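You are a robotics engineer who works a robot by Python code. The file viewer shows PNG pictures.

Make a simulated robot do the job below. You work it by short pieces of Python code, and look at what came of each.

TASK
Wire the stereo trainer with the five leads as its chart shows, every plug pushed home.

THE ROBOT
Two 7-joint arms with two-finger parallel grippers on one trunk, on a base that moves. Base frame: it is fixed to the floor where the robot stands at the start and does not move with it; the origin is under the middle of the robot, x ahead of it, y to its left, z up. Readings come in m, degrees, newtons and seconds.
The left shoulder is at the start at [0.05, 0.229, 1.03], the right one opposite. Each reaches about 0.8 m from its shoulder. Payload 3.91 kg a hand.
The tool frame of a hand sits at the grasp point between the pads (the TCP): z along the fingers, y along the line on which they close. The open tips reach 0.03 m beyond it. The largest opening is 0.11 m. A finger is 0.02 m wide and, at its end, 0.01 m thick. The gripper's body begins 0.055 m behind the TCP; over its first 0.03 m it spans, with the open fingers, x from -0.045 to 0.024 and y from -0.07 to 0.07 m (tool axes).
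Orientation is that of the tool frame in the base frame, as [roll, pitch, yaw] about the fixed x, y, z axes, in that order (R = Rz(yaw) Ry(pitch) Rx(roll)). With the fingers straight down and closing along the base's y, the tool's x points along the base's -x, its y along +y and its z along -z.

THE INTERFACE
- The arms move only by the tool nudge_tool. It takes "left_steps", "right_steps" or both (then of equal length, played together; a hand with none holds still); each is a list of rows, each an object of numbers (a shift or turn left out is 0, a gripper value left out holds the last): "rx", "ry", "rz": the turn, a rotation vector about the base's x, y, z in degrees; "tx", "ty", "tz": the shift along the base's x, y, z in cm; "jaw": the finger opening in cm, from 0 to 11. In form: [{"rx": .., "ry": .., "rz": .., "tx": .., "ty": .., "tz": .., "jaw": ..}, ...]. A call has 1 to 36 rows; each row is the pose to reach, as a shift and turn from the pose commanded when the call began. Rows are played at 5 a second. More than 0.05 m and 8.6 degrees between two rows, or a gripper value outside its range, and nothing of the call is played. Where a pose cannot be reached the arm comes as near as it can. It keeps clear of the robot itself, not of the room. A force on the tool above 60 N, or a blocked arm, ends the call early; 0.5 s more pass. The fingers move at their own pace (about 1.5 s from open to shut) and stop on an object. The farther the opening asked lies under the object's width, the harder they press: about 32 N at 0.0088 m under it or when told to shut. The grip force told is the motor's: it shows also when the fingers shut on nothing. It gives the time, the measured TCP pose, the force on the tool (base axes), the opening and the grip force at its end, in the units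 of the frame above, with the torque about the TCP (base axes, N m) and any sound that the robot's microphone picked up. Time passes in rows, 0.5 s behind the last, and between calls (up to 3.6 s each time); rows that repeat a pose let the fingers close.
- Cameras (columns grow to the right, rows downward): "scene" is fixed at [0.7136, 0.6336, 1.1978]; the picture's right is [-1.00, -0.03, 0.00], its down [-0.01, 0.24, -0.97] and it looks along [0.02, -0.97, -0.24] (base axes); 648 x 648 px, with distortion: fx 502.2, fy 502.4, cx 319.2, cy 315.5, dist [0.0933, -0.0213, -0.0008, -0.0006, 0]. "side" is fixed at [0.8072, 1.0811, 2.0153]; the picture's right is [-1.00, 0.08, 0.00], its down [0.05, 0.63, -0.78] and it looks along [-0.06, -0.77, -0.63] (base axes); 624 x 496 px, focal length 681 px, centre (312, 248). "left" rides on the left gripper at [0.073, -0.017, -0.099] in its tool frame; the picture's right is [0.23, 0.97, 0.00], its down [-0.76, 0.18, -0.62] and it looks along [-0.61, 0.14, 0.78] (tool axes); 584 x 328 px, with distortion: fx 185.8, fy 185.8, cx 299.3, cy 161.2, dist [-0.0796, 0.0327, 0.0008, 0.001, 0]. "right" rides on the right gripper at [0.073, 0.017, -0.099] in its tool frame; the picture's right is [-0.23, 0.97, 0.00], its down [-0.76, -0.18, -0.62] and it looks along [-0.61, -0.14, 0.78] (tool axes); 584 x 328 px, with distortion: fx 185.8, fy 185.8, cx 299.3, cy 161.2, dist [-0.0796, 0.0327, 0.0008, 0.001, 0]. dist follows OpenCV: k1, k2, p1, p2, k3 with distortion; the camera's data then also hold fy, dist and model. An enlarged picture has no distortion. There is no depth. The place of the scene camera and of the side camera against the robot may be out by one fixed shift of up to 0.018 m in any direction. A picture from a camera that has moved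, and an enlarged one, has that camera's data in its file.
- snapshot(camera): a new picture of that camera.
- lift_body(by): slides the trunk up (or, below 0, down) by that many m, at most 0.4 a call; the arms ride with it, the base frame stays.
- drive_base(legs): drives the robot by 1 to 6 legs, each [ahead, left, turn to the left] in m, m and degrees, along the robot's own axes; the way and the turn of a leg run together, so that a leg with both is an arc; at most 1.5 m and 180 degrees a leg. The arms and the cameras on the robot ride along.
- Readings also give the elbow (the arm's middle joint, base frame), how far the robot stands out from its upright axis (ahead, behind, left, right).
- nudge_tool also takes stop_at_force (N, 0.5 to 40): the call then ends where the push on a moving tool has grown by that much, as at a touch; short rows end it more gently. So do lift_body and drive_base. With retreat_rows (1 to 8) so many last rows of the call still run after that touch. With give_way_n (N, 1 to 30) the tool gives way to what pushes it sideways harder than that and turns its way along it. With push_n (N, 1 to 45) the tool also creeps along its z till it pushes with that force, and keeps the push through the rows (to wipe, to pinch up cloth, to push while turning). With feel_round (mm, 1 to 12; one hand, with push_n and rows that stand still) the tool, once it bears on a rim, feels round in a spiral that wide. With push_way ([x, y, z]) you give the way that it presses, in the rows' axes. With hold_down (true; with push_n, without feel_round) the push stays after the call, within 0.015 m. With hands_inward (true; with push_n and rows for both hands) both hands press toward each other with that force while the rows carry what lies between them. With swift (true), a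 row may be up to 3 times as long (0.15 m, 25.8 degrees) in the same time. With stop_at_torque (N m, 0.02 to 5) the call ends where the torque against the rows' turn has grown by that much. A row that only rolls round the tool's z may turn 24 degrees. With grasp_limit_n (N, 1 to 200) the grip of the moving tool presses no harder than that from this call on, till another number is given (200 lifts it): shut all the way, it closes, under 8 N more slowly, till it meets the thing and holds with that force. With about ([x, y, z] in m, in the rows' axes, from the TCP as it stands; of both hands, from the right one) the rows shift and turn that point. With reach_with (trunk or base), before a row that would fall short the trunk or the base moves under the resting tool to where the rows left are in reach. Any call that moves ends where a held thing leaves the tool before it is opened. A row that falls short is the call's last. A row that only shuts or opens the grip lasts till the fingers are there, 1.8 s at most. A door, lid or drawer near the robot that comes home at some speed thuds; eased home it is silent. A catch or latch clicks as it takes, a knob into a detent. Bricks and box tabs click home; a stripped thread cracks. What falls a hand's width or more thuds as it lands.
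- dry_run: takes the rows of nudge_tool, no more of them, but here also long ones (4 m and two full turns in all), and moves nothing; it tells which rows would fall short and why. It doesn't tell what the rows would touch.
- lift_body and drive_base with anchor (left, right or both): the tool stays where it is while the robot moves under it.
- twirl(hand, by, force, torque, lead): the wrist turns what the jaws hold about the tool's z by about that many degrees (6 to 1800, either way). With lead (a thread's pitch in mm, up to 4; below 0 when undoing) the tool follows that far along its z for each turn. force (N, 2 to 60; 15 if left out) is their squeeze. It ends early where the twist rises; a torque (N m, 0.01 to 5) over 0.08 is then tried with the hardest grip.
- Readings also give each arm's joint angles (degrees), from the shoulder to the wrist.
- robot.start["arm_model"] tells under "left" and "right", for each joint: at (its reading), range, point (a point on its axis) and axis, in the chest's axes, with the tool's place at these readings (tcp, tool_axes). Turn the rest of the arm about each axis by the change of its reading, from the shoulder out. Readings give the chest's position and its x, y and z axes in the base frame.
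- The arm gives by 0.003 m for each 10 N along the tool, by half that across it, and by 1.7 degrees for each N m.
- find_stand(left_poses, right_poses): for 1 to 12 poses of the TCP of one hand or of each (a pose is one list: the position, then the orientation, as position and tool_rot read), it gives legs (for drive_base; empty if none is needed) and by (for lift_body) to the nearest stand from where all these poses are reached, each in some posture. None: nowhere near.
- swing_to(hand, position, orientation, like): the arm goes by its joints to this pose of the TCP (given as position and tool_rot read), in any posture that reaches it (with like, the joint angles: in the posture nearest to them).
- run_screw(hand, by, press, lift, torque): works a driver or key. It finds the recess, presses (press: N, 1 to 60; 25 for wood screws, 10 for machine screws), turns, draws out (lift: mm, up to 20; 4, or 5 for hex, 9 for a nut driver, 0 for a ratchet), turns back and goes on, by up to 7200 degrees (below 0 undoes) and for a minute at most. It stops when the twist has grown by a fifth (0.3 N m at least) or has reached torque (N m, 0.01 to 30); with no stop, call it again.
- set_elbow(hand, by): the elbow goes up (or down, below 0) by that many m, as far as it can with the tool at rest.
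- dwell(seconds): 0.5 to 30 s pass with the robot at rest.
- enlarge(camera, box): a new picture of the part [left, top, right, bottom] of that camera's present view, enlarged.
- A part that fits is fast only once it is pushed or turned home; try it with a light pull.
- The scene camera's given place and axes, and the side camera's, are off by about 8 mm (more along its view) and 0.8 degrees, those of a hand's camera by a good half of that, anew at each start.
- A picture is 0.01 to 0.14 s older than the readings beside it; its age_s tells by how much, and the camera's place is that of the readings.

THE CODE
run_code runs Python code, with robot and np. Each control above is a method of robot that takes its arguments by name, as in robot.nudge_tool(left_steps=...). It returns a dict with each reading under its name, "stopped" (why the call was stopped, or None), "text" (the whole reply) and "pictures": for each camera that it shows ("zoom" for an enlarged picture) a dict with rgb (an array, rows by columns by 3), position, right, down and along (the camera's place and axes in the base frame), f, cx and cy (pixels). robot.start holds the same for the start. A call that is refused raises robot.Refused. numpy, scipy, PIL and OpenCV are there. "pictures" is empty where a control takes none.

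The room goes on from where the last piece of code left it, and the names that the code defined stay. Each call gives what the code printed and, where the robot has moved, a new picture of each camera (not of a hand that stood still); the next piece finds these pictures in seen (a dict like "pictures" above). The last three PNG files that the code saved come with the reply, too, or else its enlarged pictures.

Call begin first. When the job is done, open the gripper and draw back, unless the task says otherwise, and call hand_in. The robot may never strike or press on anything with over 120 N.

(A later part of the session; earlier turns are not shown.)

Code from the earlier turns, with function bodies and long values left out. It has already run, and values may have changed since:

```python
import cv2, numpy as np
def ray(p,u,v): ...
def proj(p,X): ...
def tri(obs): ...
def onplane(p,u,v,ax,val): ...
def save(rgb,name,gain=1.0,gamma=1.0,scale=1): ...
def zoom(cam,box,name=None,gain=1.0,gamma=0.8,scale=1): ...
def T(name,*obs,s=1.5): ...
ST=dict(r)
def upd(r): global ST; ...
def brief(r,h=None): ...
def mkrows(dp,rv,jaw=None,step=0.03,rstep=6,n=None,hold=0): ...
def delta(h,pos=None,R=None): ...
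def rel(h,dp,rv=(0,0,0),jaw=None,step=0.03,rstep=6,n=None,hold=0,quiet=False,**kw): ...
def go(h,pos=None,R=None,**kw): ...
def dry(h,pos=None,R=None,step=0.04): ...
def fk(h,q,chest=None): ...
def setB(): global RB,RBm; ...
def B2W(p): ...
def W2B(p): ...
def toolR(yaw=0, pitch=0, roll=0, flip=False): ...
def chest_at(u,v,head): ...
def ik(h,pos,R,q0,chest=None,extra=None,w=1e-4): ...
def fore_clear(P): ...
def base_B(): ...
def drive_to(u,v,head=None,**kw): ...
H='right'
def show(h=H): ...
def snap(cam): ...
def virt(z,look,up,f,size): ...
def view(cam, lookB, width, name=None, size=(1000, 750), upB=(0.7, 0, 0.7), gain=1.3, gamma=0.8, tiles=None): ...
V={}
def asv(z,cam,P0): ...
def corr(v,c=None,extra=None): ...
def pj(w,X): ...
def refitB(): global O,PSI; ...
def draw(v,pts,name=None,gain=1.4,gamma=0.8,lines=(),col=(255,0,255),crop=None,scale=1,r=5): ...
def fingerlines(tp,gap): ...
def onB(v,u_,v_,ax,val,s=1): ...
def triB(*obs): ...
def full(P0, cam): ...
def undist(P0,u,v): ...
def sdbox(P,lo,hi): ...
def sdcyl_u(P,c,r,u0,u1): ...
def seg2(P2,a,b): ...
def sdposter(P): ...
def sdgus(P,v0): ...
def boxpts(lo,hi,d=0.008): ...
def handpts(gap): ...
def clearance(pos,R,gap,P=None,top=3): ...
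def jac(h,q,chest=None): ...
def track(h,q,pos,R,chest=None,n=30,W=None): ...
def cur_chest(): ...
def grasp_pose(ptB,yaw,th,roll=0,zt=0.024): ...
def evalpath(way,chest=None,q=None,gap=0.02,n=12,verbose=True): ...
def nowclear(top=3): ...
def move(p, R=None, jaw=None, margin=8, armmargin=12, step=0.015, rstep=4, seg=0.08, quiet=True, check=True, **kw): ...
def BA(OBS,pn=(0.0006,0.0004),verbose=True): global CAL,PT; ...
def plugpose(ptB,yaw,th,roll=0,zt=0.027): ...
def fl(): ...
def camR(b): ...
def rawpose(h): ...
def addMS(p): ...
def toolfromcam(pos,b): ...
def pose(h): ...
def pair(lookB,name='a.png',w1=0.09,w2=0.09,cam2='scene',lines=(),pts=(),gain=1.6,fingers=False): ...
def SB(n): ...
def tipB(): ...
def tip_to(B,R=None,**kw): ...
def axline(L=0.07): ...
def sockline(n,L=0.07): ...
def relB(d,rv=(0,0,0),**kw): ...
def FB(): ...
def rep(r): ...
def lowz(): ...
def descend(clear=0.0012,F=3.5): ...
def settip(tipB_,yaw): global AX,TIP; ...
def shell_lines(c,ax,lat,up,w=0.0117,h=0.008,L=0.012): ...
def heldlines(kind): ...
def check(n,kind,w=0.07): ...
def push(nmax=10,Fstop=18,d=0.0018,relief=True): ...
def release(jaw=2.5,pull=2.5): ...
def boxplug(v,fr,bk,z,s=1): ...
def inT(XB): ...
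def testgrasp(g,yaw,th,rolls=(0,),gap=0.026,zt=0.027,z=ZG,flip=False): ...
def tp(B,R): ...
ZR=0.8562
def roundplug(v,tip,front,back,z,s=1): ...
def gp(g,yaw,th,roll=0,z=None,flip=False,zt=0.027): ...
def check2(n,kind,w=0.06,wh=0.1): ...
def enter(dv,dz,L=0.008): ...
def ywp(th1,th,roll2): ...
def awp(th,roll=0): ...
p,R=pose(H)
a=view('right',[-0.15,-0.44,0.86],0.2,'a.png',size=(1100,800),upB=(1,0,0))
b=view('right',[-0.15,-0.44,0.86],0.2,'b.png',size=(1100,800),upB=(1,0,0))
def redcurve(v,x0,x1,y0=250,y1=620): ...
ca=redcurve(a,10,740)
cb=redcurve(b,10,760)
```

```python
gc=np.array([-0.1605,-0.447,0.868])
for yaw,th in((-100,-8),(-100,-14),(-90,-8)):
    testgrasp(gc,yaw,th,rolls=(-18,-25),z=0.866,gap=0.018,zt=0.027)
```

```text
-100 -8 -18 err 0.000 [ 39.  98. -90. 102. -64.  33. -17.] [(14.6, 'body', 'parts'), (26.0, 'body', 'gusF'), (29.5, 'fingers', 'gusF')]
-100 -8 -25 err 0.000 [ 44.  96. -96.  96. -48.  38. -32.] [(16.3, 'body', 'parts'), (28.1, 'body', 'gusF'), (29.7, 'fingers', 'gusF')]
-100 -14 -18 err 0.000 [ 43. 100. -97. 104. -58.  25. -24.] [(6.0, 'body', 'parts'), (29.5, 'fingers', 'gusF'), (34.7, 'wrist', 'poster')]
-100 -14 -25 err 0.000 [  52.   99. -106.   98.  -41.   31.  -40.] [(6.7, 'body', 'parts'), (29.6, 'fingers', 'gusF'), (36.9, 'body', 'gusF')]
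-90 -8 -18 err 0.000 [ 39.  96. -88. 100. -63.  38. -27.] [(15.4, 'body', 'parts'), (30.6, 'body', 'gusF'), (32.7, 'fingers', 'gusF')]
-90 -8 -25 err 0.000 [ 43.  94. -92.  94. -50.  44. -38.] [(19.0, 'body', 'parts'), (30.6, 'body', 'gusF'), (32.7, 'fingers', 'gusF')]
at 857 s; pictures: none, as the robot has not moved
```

```python
p,R=gp(gc,-100,-6,-18,z=0.866)
move(B2W([-0.07,-0.47,1.03]),toolR(-90,0),margin=8,jaw=1.8)
move(p+R.apply([0,0,-0.10]),R,margin=8)
move(p+R.apply([0,0,-0.018]),R,margin=8,step=0.008,stop_at_force=4)
a=view('right',[gc[0],gc[1]-0.01,0.866],0.12,size=(1000,800),upB=(1,0,0))
pp,Rr=pose(H)
draw(a,[B2W(gc),pp+Rr.apply([0,0,0.027+0.018])],'a.png',gain=1.4)
```

```text
at [-0.0694 -0.4702  1.031 ] err mm [ 0.6 -0.2  1. ] deg [-0.1 -0.2  0.1] q [38.4, 113.1, -68.2, 107.8, -79.6, 59.3, -13.9] F [-0.4, 0.6, -0.1] gap 0.0179 [(44.2, 'body', 'poster'), (70.3, 'fingers', 'supply')]
at [-0.1259 -0.4672  0.9865] err mm [-1.6 -0.3  0.4] deg [-0.   0.4 -0.2] q [44.5, 110.5, -82.9, 106.8, -59.7, 49.3, -19.1] F [-0.5, -0.1, -0.2] gap 0.0179 [(24.3, 'body', 'poster'), (45.4, 'wrist', 'poster')]
at [-0.147  -0.4542  0.9092] err mm [ 0.7 -0.2  0.6] deg [ 0.  -0.2  0.3] q [39.6, 99.8, -87.5, 103.1, -64.6, 37.9, -16.3] F [-0.3, -0.8, -0.1] gap 0.0179 [(26.2, 'body', 'gusF'), (29.6, 'body', 'parts')]
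at 867 s; pictures: scene, right, side, a.png
```

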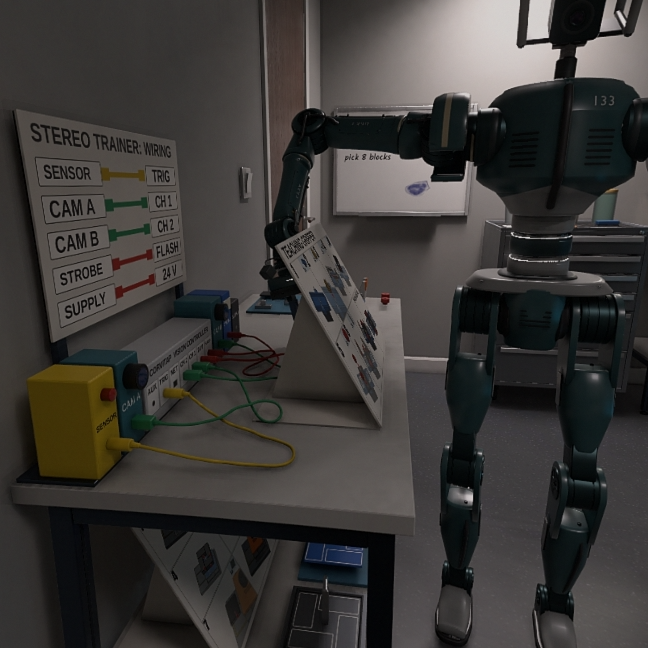

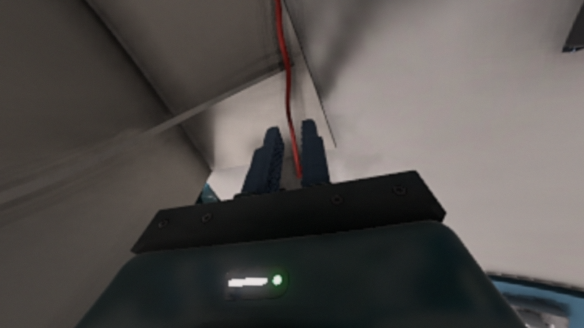

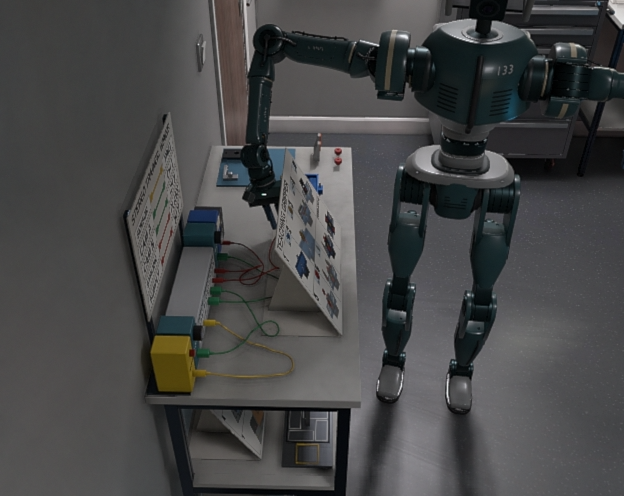

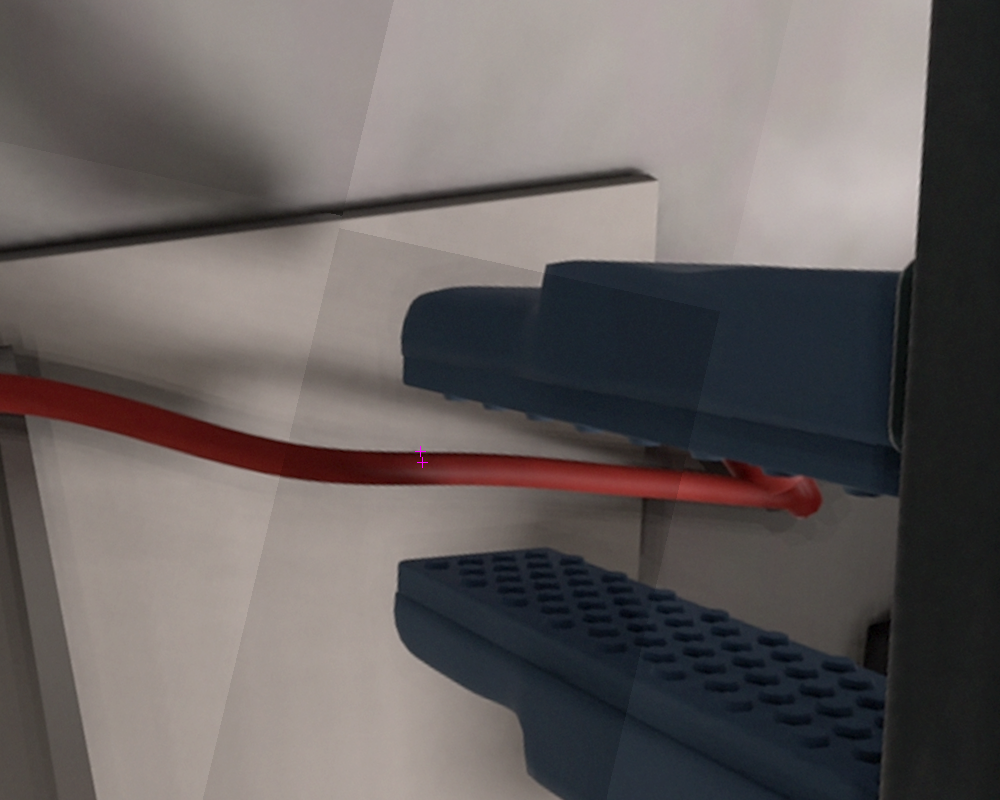

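```python
p,R=gp(gc+[-0.0008,0,0],-100,-6,-18,z=0.8655)
move(p,R,margin=8,step=0.004,stop_at_force=3.5); print(lowz())
r=rel(H,[0,0,0],jaw=0.12,n=4,hold=3,quiet=True); print(ST[H+'_finger_gap'],ST.get(H+'_grip_force'),FB())
p,R=pose(H)
move(p+RBm@[0.012,-0.004,0.025],R,margin=8,step=0.004,stop_at_force=4)
a=view('right',[gc[0]+0.01,gc[1]-0.03,0.87],0.15,'a.png',size=(1000,800),upB=(1,0,0))
```

```text
at [-0.1543 -0.4498  0.8908] err mm [-0.7  1.4 -0.3] deg [-0.1 -0.2 -0.2] q [38.4, 97.0, -88.2, 101.9, -65.8, 35.3, -14.7] F [-0.4, -0.8, -0.3] gap 0.0179 [(18.4, 'body', 'parts'), (21.4, 'body', 'gusF')]
0.8558836652086149
0.0022 None [ 0.7 -0.   0.1]
at [-0.1414 -0.4557  0.9143] err mm [ 0.9 -2.  -1.5] deg [ 0.  0. -0.] q [39.4, 100.7, -86.7, 102.8, -63.3, 38.8, -17.1] F [-1.0, 0.3, -0.7] gap 0.0022 [(27.4, 'body', 'gusF'), (35.4, 'fingers', 'gusF')]
at 872 s; pictures: scene, right, side, a.png
```

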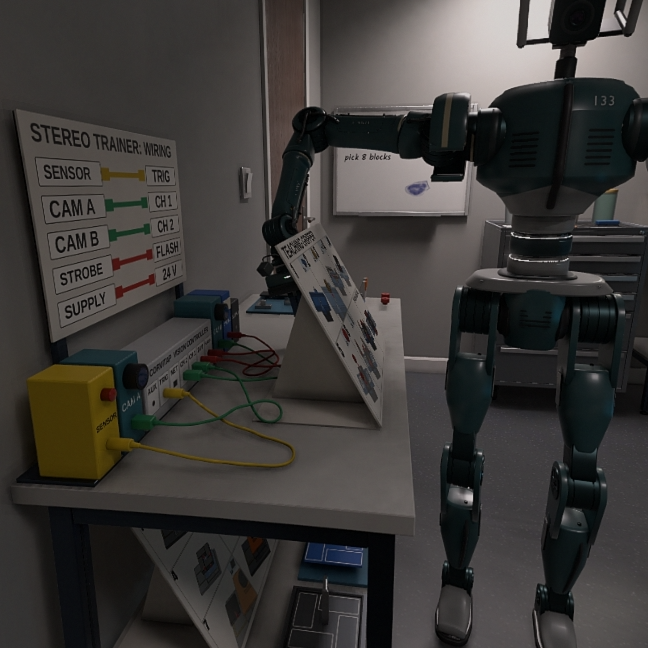

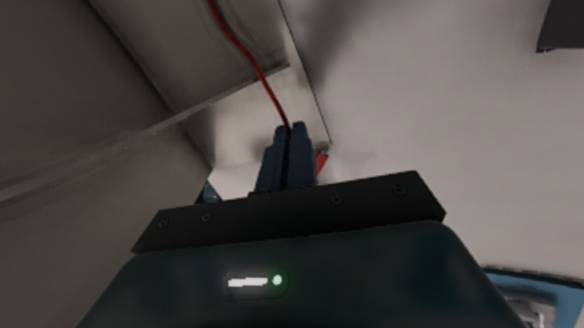

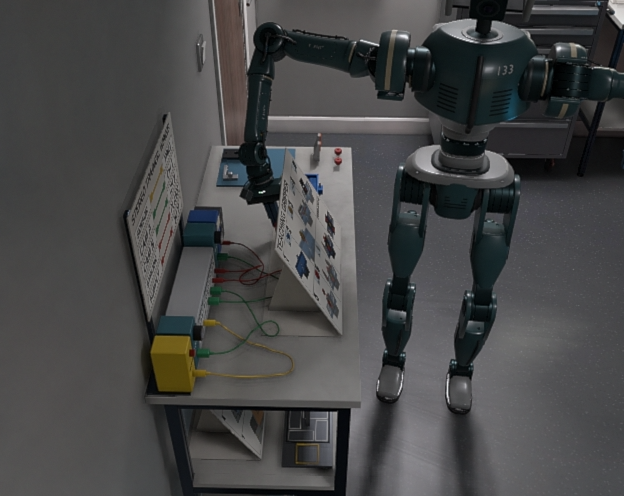

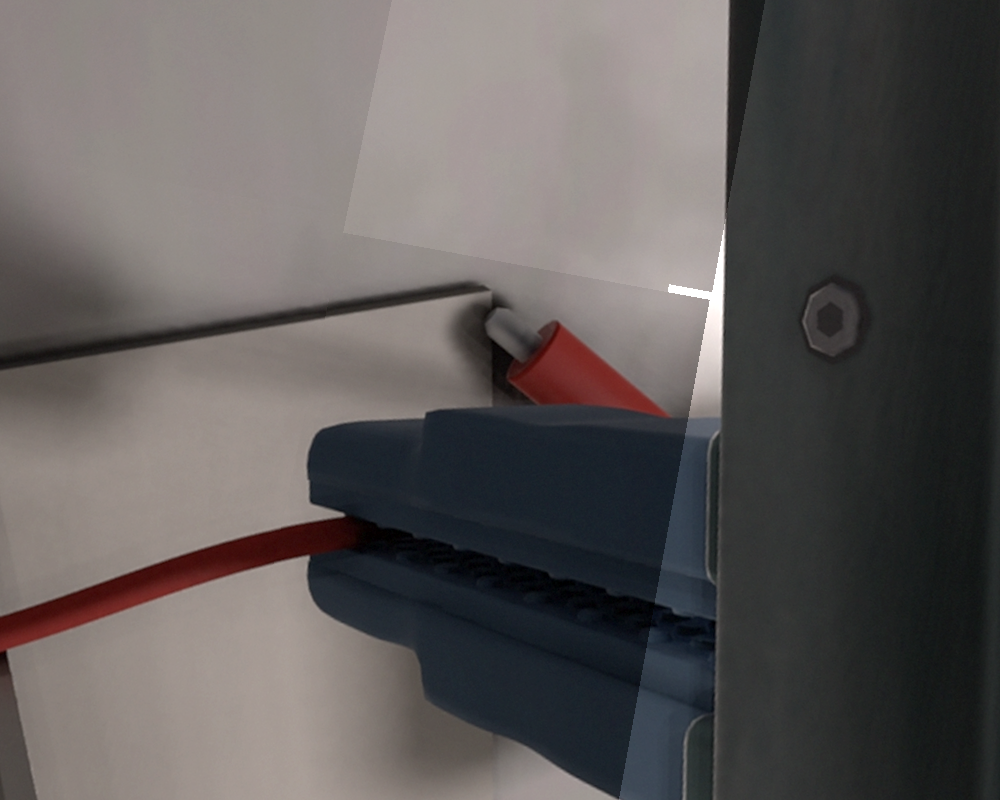

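```python
p,R=pose(H)
move(p+RBm@[0.012,-0.012,0.03],R,margin=8,step=0.004,stop_at_force=4)
p,R=gp([-0.085,-0.49,0],-95,-3,-5,z=0.93)
move(p,R,margin=8,step=0.005,rstep=2,stop_at_force=4)
upd(robot.dwell(seconds=1.5))
a=view('right',[-0.085,-0.52,0.88],0.18,'a.png',size=(1000,800),upB=(1,0,0))
c=view('side',[-0.085,-0.48,0.89],0.25,'b.png',size=(900,900),upB=(0,-1,0.5))
d=view('scene',[-0.085,-0.48,0.89],0.2,'c.png',size=(900,800),upB=(0,0,1))
```

```text
at [-0.1282 -0.467   0.9454] err mm [1.3 0.7 1.1] deg [ 0. -0.  0.] q [40.5, 105.7, -85.3, 104.3, -60.3, 42.5, -20.2] F [-0.4, -0.3, -0.9] gap 0.0022 [(41.1, 'body', 'gusF'), (41.8, 'body', 'poster')]
at [-0.0844 -0.4915  0.9562] err mm [-1.6  0.1 -0.6] deg [-0.   0.1  0.2] q [39.0, 108.9, -82.5, 104.9, -75.9, 44.6, -15.7] F [0.4, -0.7, -0.5] gap 0.0022 [(57.0, 'wrist', 'poster'), (60.1, 'body', 'poster')]
at 879 s; pictures: scene, right, side, a.png, b.png, c.png
```

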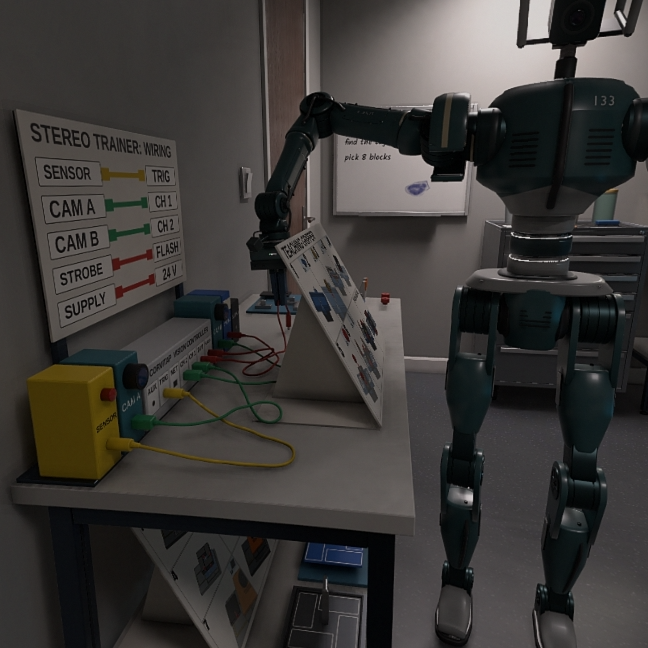

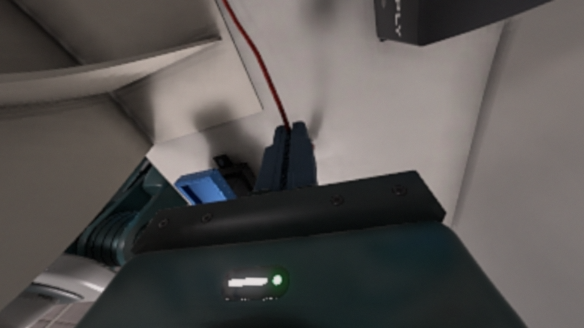

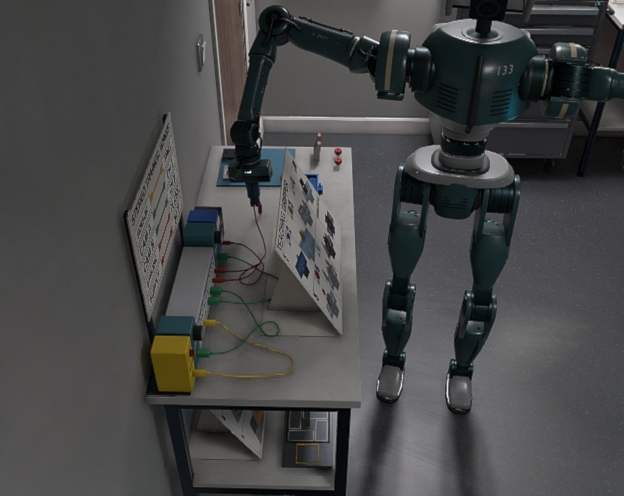

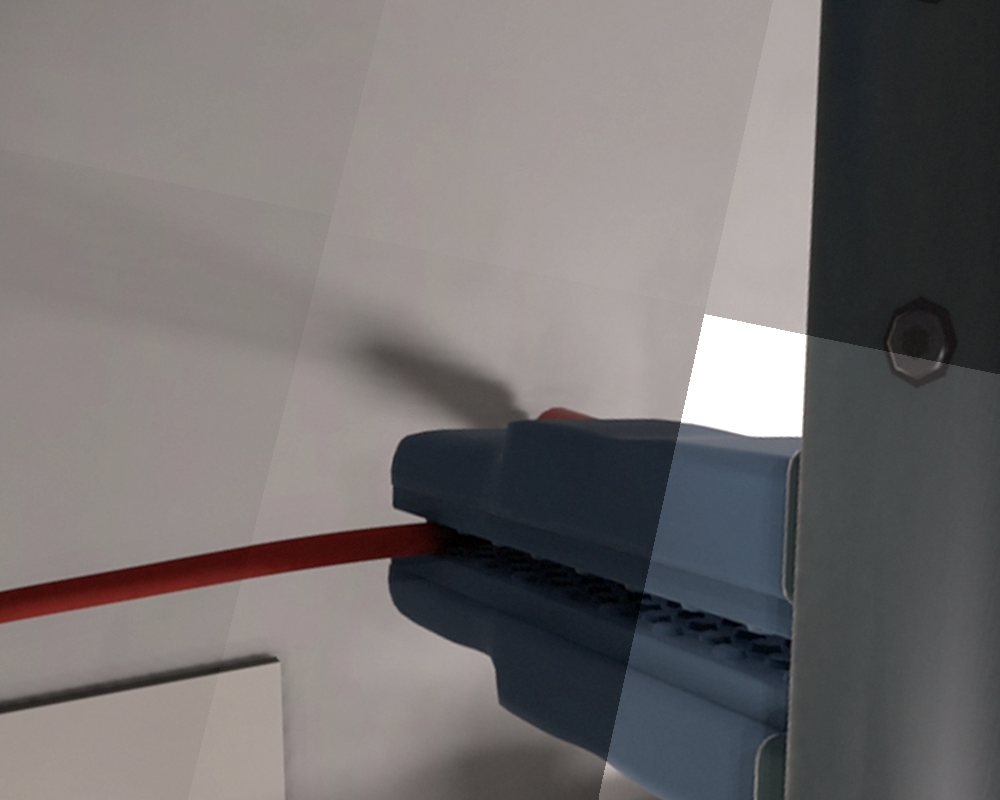

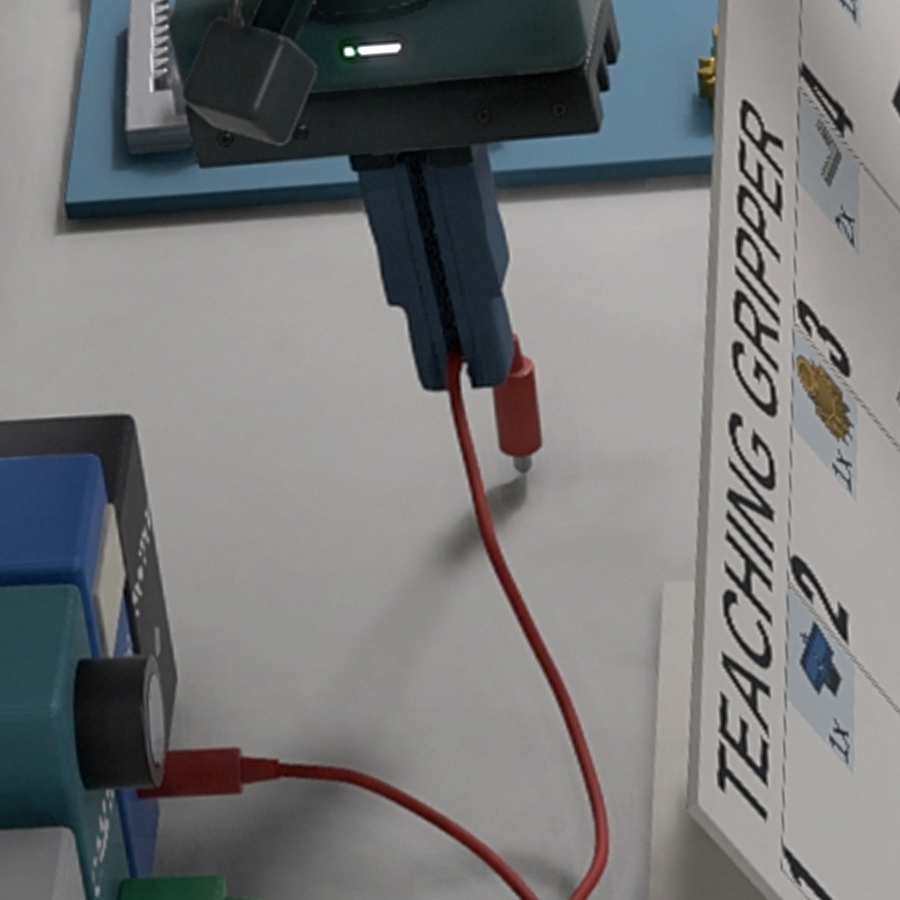

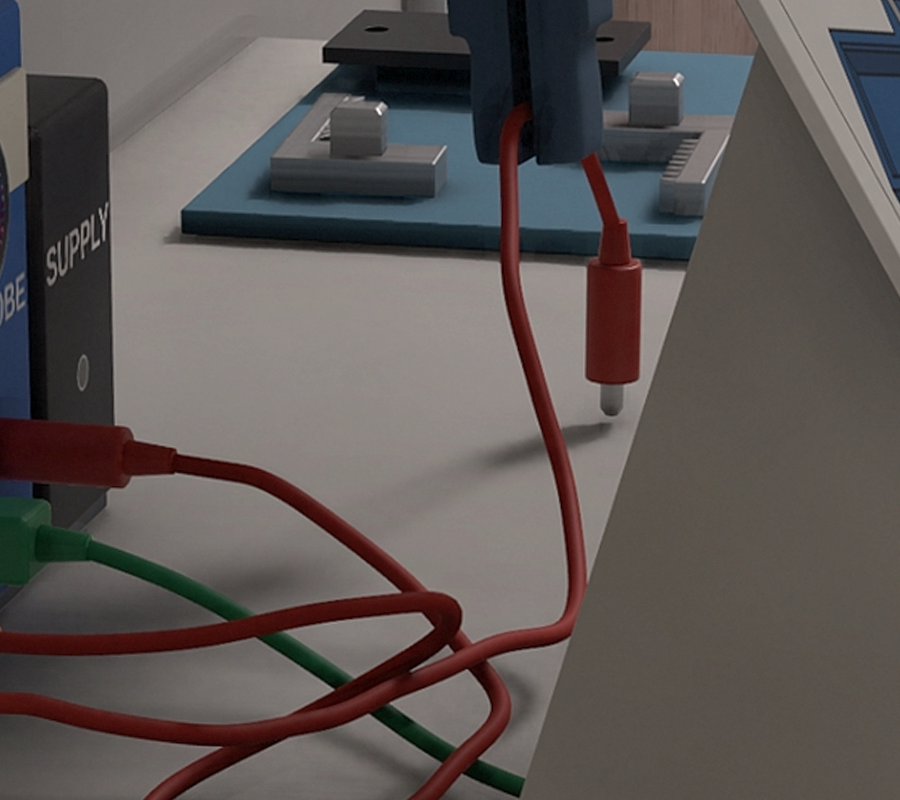

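```python
Rh=lambda g,roll=0:gp(g,-95,0,roll)
move(*Rh([-0.022,-0.49,0.934]),margin=8,step=0.004,rstep=2,stop_at_force=4)
upd(robot.dwell(seconds=2.0))
d=view('scene',[-0.05,-0.52,0.89],0.16,'a.png',size=(900,800),upB=(0,0,1))
move(*Rh([-0.024,-0.49,0.924]),margin=8,step=0.003)
move(*Rh([-0.045,-0.49,0.912]),margin=8,step=0.003)
d=view('scene',[-0.05,-0.52,0.89],0.16,'c.png',size=(900,800),upB=(0,0,1))
c=view('side',[-0.06,-0.5,0.88],0.2,'b.png',size=(900,900),upB=(0,-1,0.5))
```

```text
at [-0.0216 -0.4895  0.9615] err mm [0.4 0.5 0.5] deg [ 0.2  0.  -0.1] q [38.1, 105.3, -78.5, 93.6, -77.4, 50.6, -19.4] F [-0.3, 0.0, 0.2] gap 0.0022 [(28.6, 'fingers', 'supply'), (61.8, 'camera', 'chart')]
at [-0.0242 -0.4906  0.9499] err mm [-0.2 -0.6 -1.1] deg [ 0.2 -0.1 -0.1] q [37.4, 104.3, -79.5, 93.3, -77.8, 48.8, -19.0] F [-0.4, 0.9, -0.1] gap 0.0022 [(28.5, 'fingers', 'supply'), (55.3, 'body', 'supply')]
at [-0.0449 -0.4893  0.9398] err mm [0.1 0.7 0.8] deg [-0.4 -0.1 -0.1] q [36.0, 103.9, -79.6, 97.1, -81.5, 46.9, -13.5] F [0.3, 0.3, 0.8] gap 0.0022 [(38.3, 'fingers', 'supply'), (45.6, 'body', 'supply')]
at 888 s; pictures: scene, right, side, a.png, c.png, b.png
```

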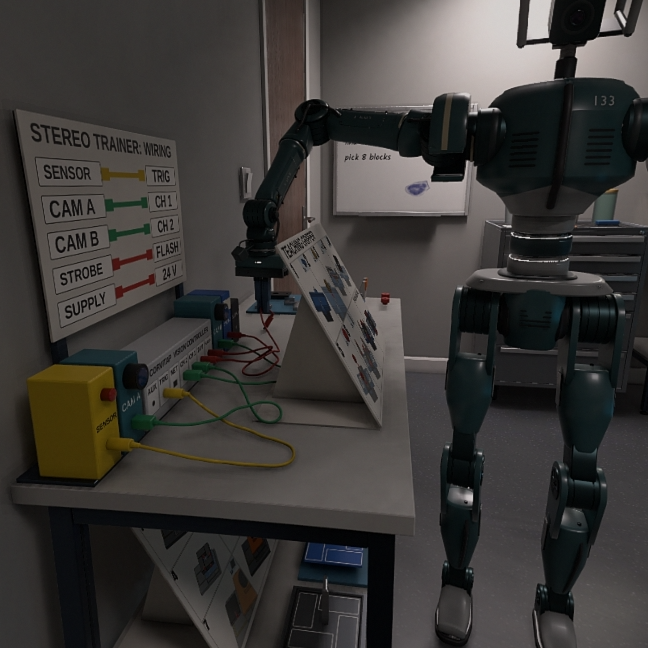

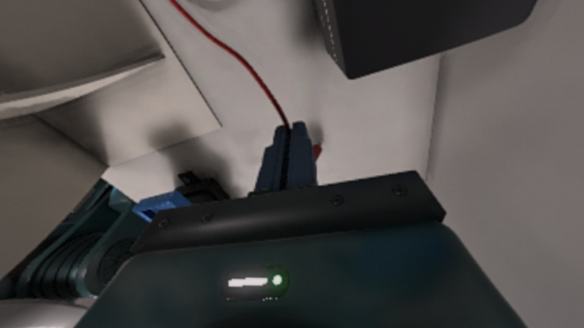

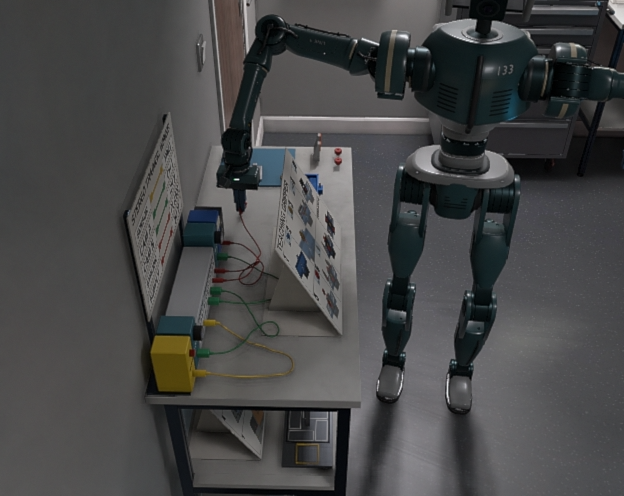

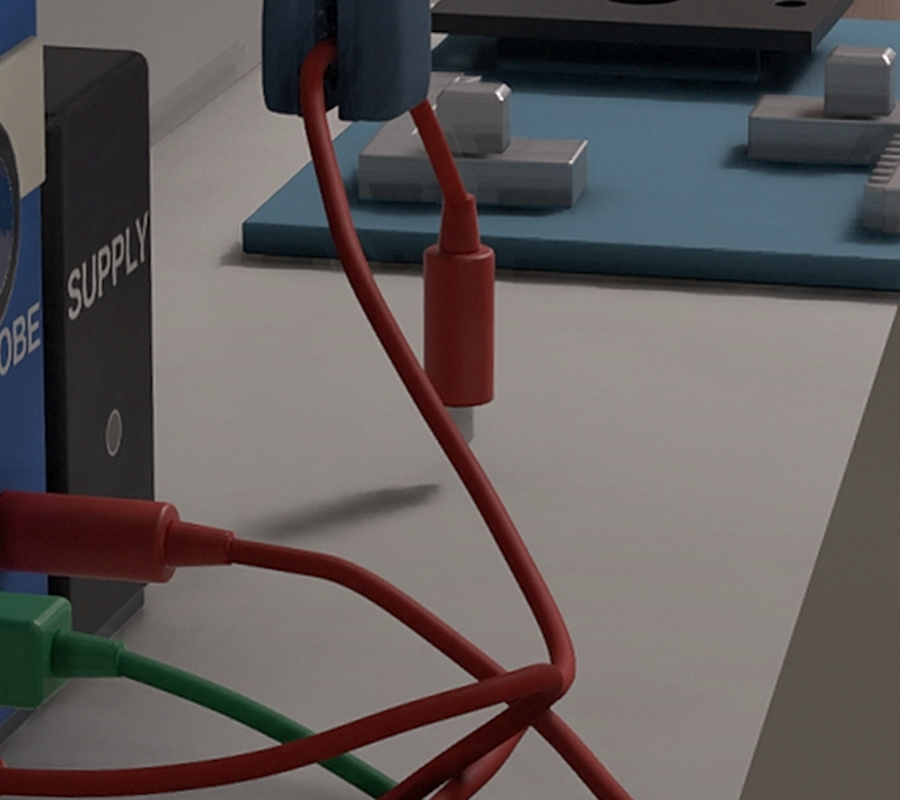

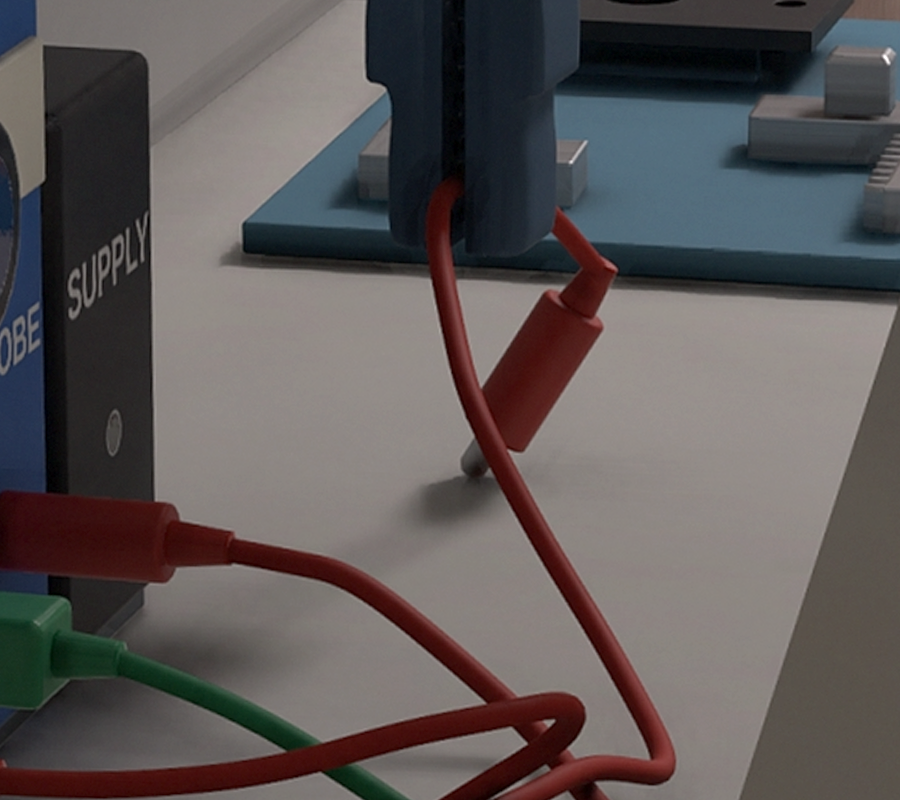

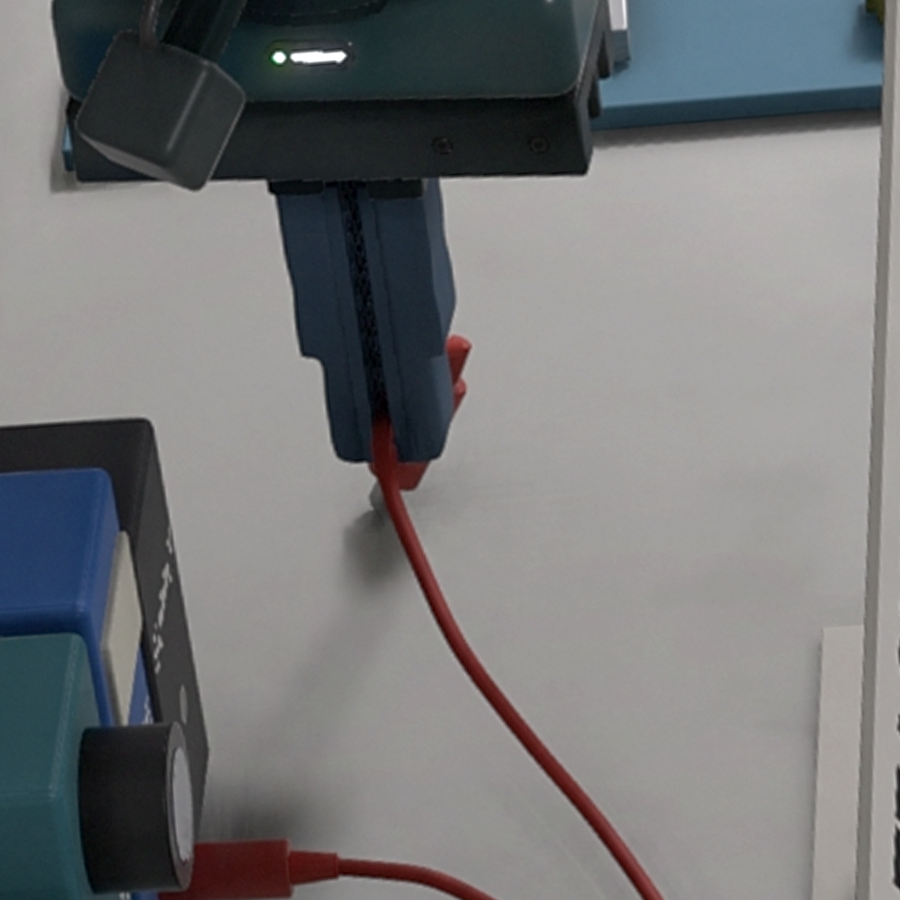

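```python
move(*Rh([-0.058,-0.483,0.892]),margin=8,step=0.003)
move(*Rh([-0.068,-0.475,0.868]),margin=8,step=0.003,stop_at_force=4)
c=view('side',[-0.06,-0.5,0.87],0.2,'b.png',size=(900,900),upB=(0,-1,0.5))
r=rel(H,[0,0,0],jaw=1.6,n=6,hold=4,quiet=True)
p,R=pose(H); move(p+[0,0,0.07],R,margin=8,step=0.005)
upd(robot.dwell(seconds=2.0))
a=view('right',[-0.07,-0.52,0.856],0.18,'a.png',size=(1000,800),upB=(1,0,0))
d=view('side',[-0.06,-0.48,0.87],0.3,'c.png',size=(900,900),upB=(0,-1,0.5))
```

```text
at [-0.0594 -0.4825  0.9198] err mm [-1.4  0.5  0.8] deg [0.2 0.  0.5] q [34.6, 101.5, -80.4, 98.0, -84.5, 44.0, -10.0] F [0.4, 0.2, -0.4] gap 0.0022 [(25.1, 'body', 'supply'), (35.6, 'camera', 'strobe')]
at [-0.0662 -0.4757  0.8944] err mm [ 1.8 -0.7 -0.6] deg [ 0.2 -0.  -0.2] q [33.3, 97.6, -80.9, 96.2, -87.3, 42.2, -6.5] F [0.7, -0.5, -0.2] gap 0.0023 [(8.4, 'body', 'supply'), (21.7, 'camera', 'strobe')]
at [-0.0663 -0.4763  0.9645] err mm [-0.1 -0.5  0.2] deg [0.  0.1 0.1] q [38.1, 106.5, -77.0, 103.3, -83.9, 50.7, -8.3] F [0.4, -1.3, -0.6] gap 0.0166 [(45.9, 'fingers', 'supply'), (60.8, 'wrist', 'poster')]
at 900 s; pictures: scene, right, side, b.png, a.png, c.png
```

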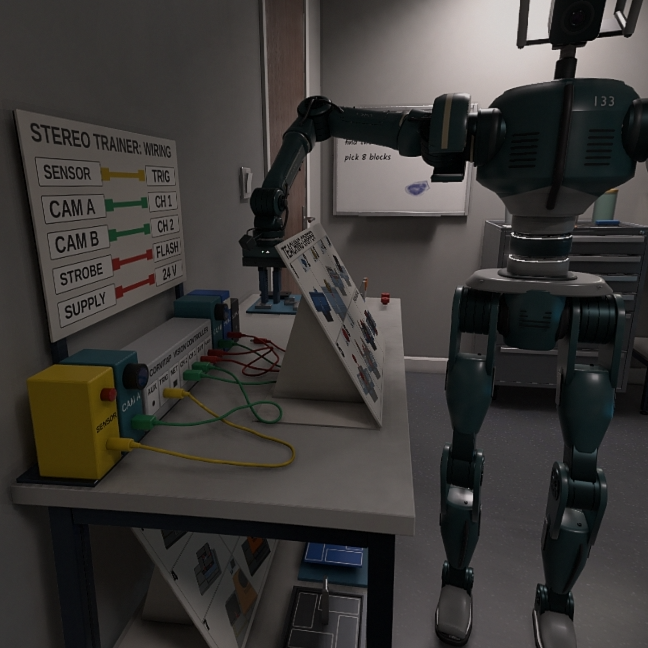

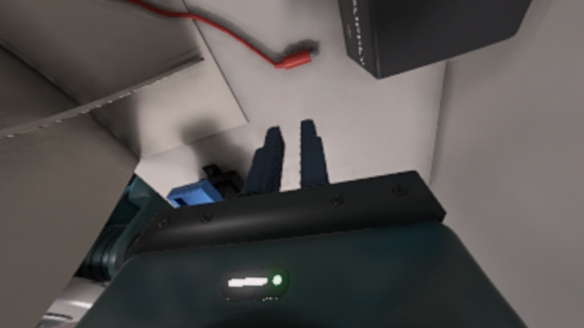

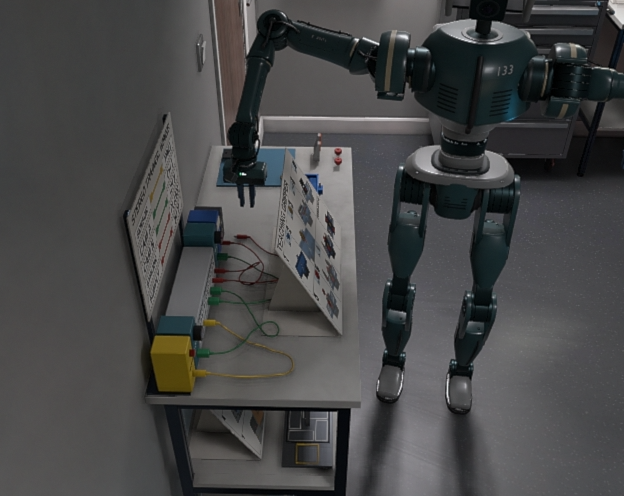

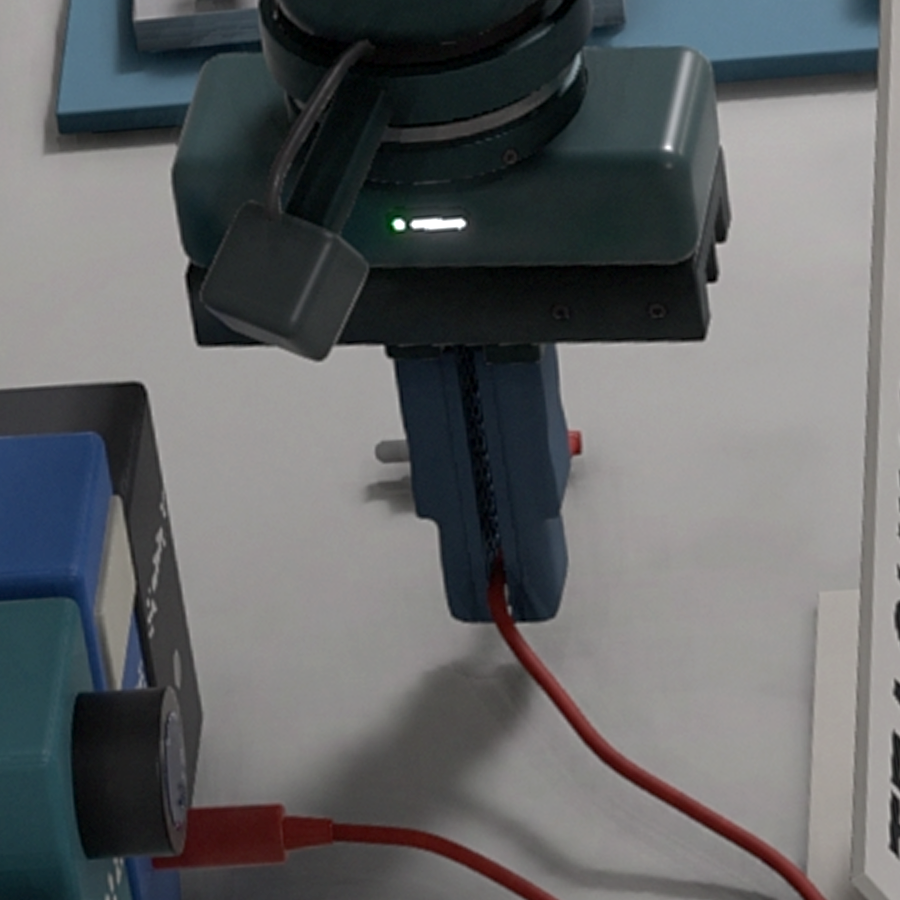

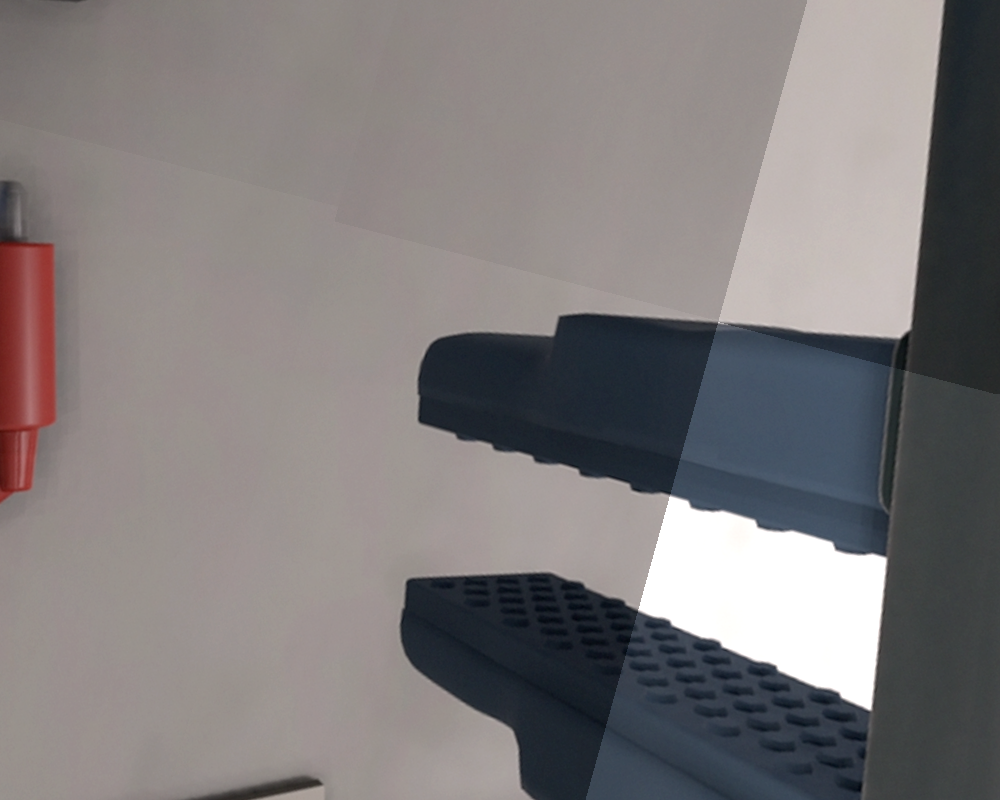

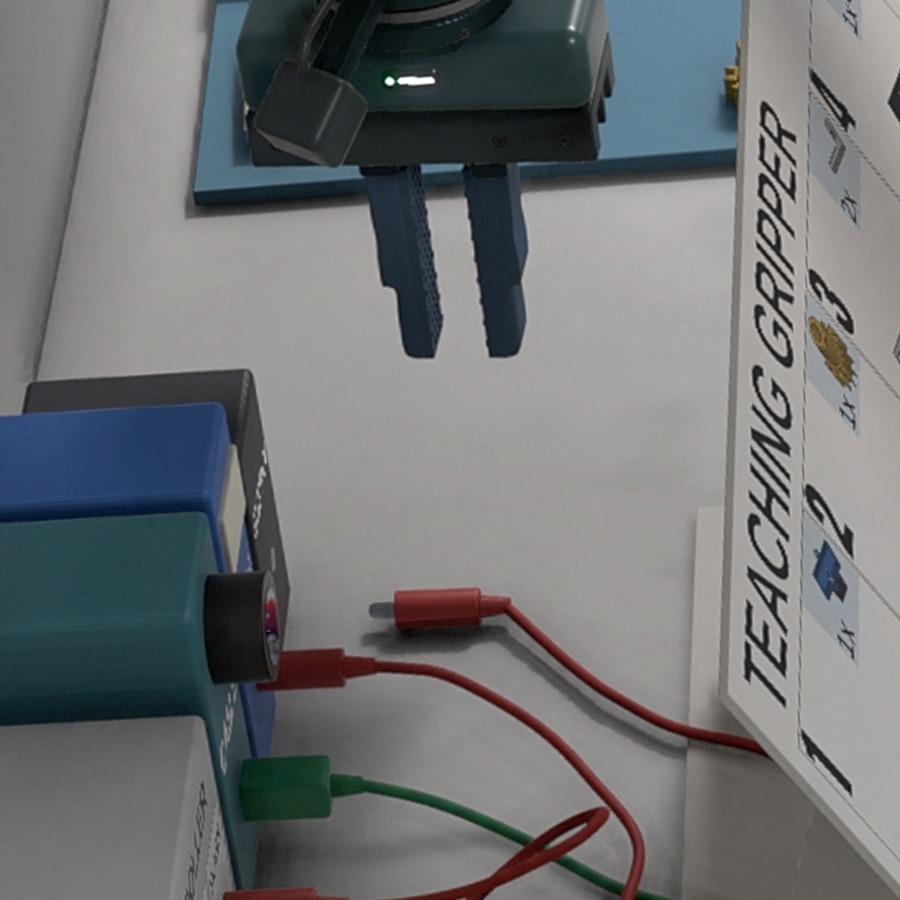

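```python
a=view('right',[-0.055,-0.425,0.856],0.10,'a.png',size=(900,900),upB=(1,0,0))
TL,FL,dL,yL=roundplug(d,(369,611),(396,609),(482,606),ZR)
gL=FL-dL*0.0175; s=SB('SUPPLY')
for th,roll in((15,0),(11,0),(11,6),(8,8)):
    print(th,roll)
    evalpath([('ab',gp(gL,0,th,z=1.0,flip=True)),('gr',gp(gL,0,th,z=ZR,flip=True)),('pre',gp(s+[-0.034,0,0],0,th,roll,flip=True)),('in',gp(s+[-0.0178,0,0],0,th,roll,flip=True))],n=16)
```

```text
tip [-0.0264 -0.4365  0.8562] front [-0.0353 -0.4367  0.8562] back [-0.064  -0.4358  0.8562] pin 0.0090 body 0.0287 yaw -1.0
15 0
   ab       err 0.000 [  40.  107.  -66.  112. -103.   63.   95.] elb [-0.14 -0.7   1.35] [(41.8, 'body', 'poster')] [(63.9, 'forearm', 'poster')]
   gr       err 0.000 [  32.   91.  -76.   99. -117.   48.  105.] elb [-0.13 -0.65  1.28] [(12.0, 'wrist', 'poster')] [(14.7, 'forearm', 'poster')]
   pre      err 0.000 [  35.   93.  -73.   98. -112.   52.   98.] elb [-0.13 -0.66  1.29] [(16.6, 'forearm', 'poster')] [(16.6, 'forearm', 'poster')]
   in       err 0.000 [  35.   93.  -73.   94. -110.   52.   94.] elb [-0.13 -0.65  1.28] [(13.8, 'body', 'strobe')] [(35.0, 'forearm', 'poster')]
11 0
   ab       err 0.000 [ 39. 107. -65. 109. -97.  62.  90.] elb [-0.14 -0.7   1.35] [(45.4, 'body', 'poster')] [(69.3, 'forearm', 'poster')]
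   gr       err 0.000 [  32.   91.  -75.   96. -109.   47.   97.] elb [-0.13 -0.65  1.28] [(25.7, 'forearm', 'poster')] [(25.7, 'forearm', 'poster')]
   pre      err 0.000 [  35.   93.  -72.   95. -104.   52.   91.] elb [-0.13 -0.66  1.29] [(24.0, 'body', 'strobe')] [(27.7, 'forearm', 'poster')]
   in       err 0.000 [  35.   93.  -72.   91. -102.   51.   87.] elb [-0.13 -0.65  1.28] [(7.8, 'body', 'strobe')] [(46.6, 'forearm', 'poster')]
11 6
   ab       err 0.000 [ 39. 107. -65. 109. -97.  62.  90.] elb [-0.14 -0.7   1.35] [(45.4, 'body', 'poster')] [(69.3, 'forearm', 'poster')]
   gr       err 0.000 [  32.   91.  -75.   96. -109.   47.   97.] elb [-0.13 -0.65  1.28] [(25.7, 'forearm', 'poster')] [(25.7, 'forearm', 'poster')]
   pre      err 0.000 [  33.   96.  -74.   97. -104.   42.   93.] elb [-0.13 -0.67  1.3 ] [(24.0, 'body', 'strobe')] [(27.9, 'forearm', 'poster')]
   in       err 0.000 [  33.   96.  -74.   93. -101.   42.   88.] elb [-0.13 -0.66  1.3 ] [(7.8, 'body', 'strobe')] [(47.2, 'forearm', 'poster')]
8 8
   ab       err 0.000 [ 39. 107. -65. 107. -92.  63.  86.] elb [-0.14 -0.7   1.35] [(48.6, 'body', 'poster')] [(70.5, 'forearm', 'poster')]
   gr       err 0.000 [  32.   91.  -75.   94. -103.   47.   92.] elb [-0.13 -0.65  1.28] [(29.3, 'camera', 'supply')] [(34.0, 'forearm', 'poster')]
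   pre      err 0.000 [ 33.  97. -75.  95. -97.  39.  86.] elb [-0.13 -0.67  1.3 ] [(19.6, 'body', 'strobe')] [(36.3, 'forearm', 'poster')]
   in       err 0.000 [ 33.  96. -75.  92. -93.  39.  81.] elb [-0.13 -0.67  1.3 ] [(3.4, 'body', 'strobe')] [(56.4, 'forearm', 'poster')]
at 900 s; pictures: a.png
```

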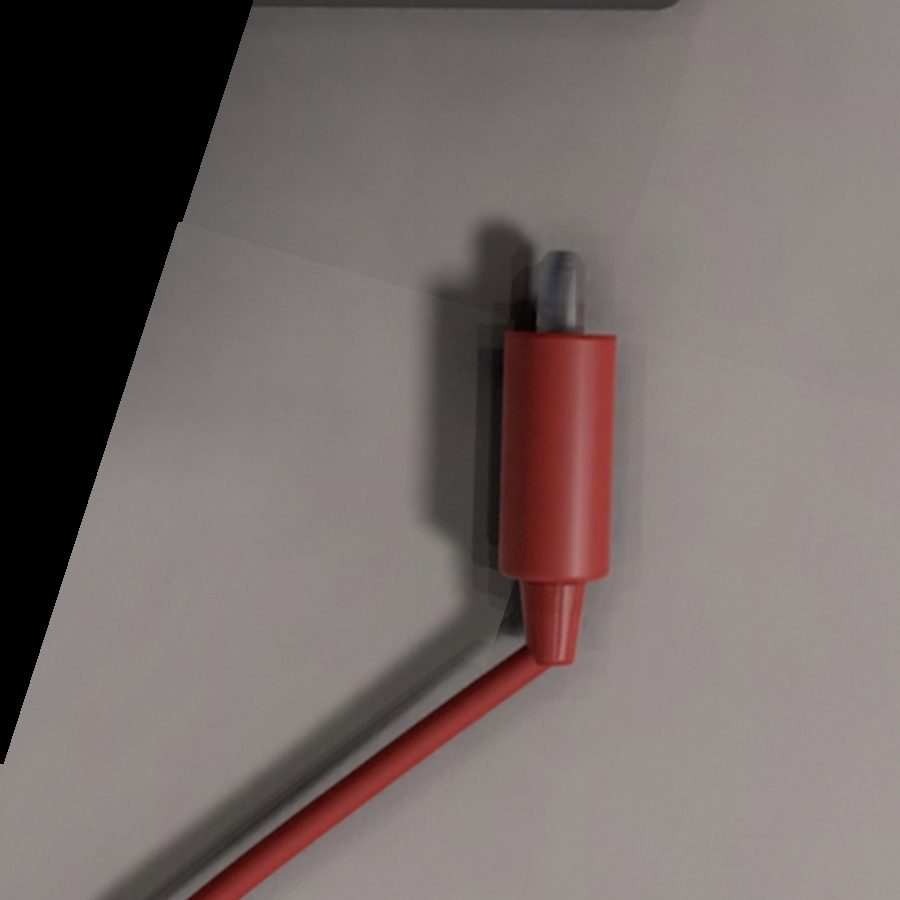

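```python
TL,FL,dL,yL=roundplug(a,(562,250),(560,334),(554,575),ZR)
gL=FL-dL*0.0175
move(B2W([-0.065,-0.48,1.04]),toolR(90,0,flip=True),margin=8,jaw=2.4)
move(*gp(gL+[0.005,0,0],0,8,z=1.01,flip=True),margin=8)
p,R=gp(gL,yL,13,z=ZR,flip=True)
move(p+[0,0,0.03],R,margin=8,step=0.01,stop_at_force=4)
a=view('right',[gL[0],gL[1],ZR],0.10,size=(900,900),upB=(1,0,0))
draw(a,[B2W(TL),B2W(FL)],'a.png',gain=1.4)
```

```text
tip [-0.0269 -0.4363  0.8562] front [-0.0365 -0.4361  0.8562] back [-0.0642 -0.4354  0.8562] pin 0.0095 body 0.0277 yaw -1.4
at [-0.0655 -0.4789  1.0404] err mm [-0.5  1.1  0.4] deg [ 0.  -0.  -0.3] q [40.7, 114.9, -69.6, 107.8, -78.3, 60.4, -15.9] F [0.6, 0.1, 0.4] gap 0.0245 [(48.4, 'body', 'poster'), (73.9, 'fingers', 'supply')]
at [-0.0539 -0.435   1.0369] err mm [-1.2  0.6  0.2] deg [-0.3  0.   0.1] q [35.8, 108.0, -60.5, 106.7, -90.7, 63.4, 85.2] F [0.4, 0.3, 0.2] gap 0.0245 [(49.1, 'fingers', 'strobe'), (59.6, 'body', 'poster')]
at [-0.0588 -0.437   0.9114] err mm [ 1.2 -1.4 -1.1] deg [-0.1  0.2 -0. ] q [27.4, 94.9, -68.6, 101.4, -110.9, 50.4, 101.7] F [0.3, -0.2, -0.2] gap 0.0245 [(22.6, 'forearm', 'poster'), (23.1, 'wrist', 'poster')]
at 914 s; pictures: scene, right, side, a.png
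```

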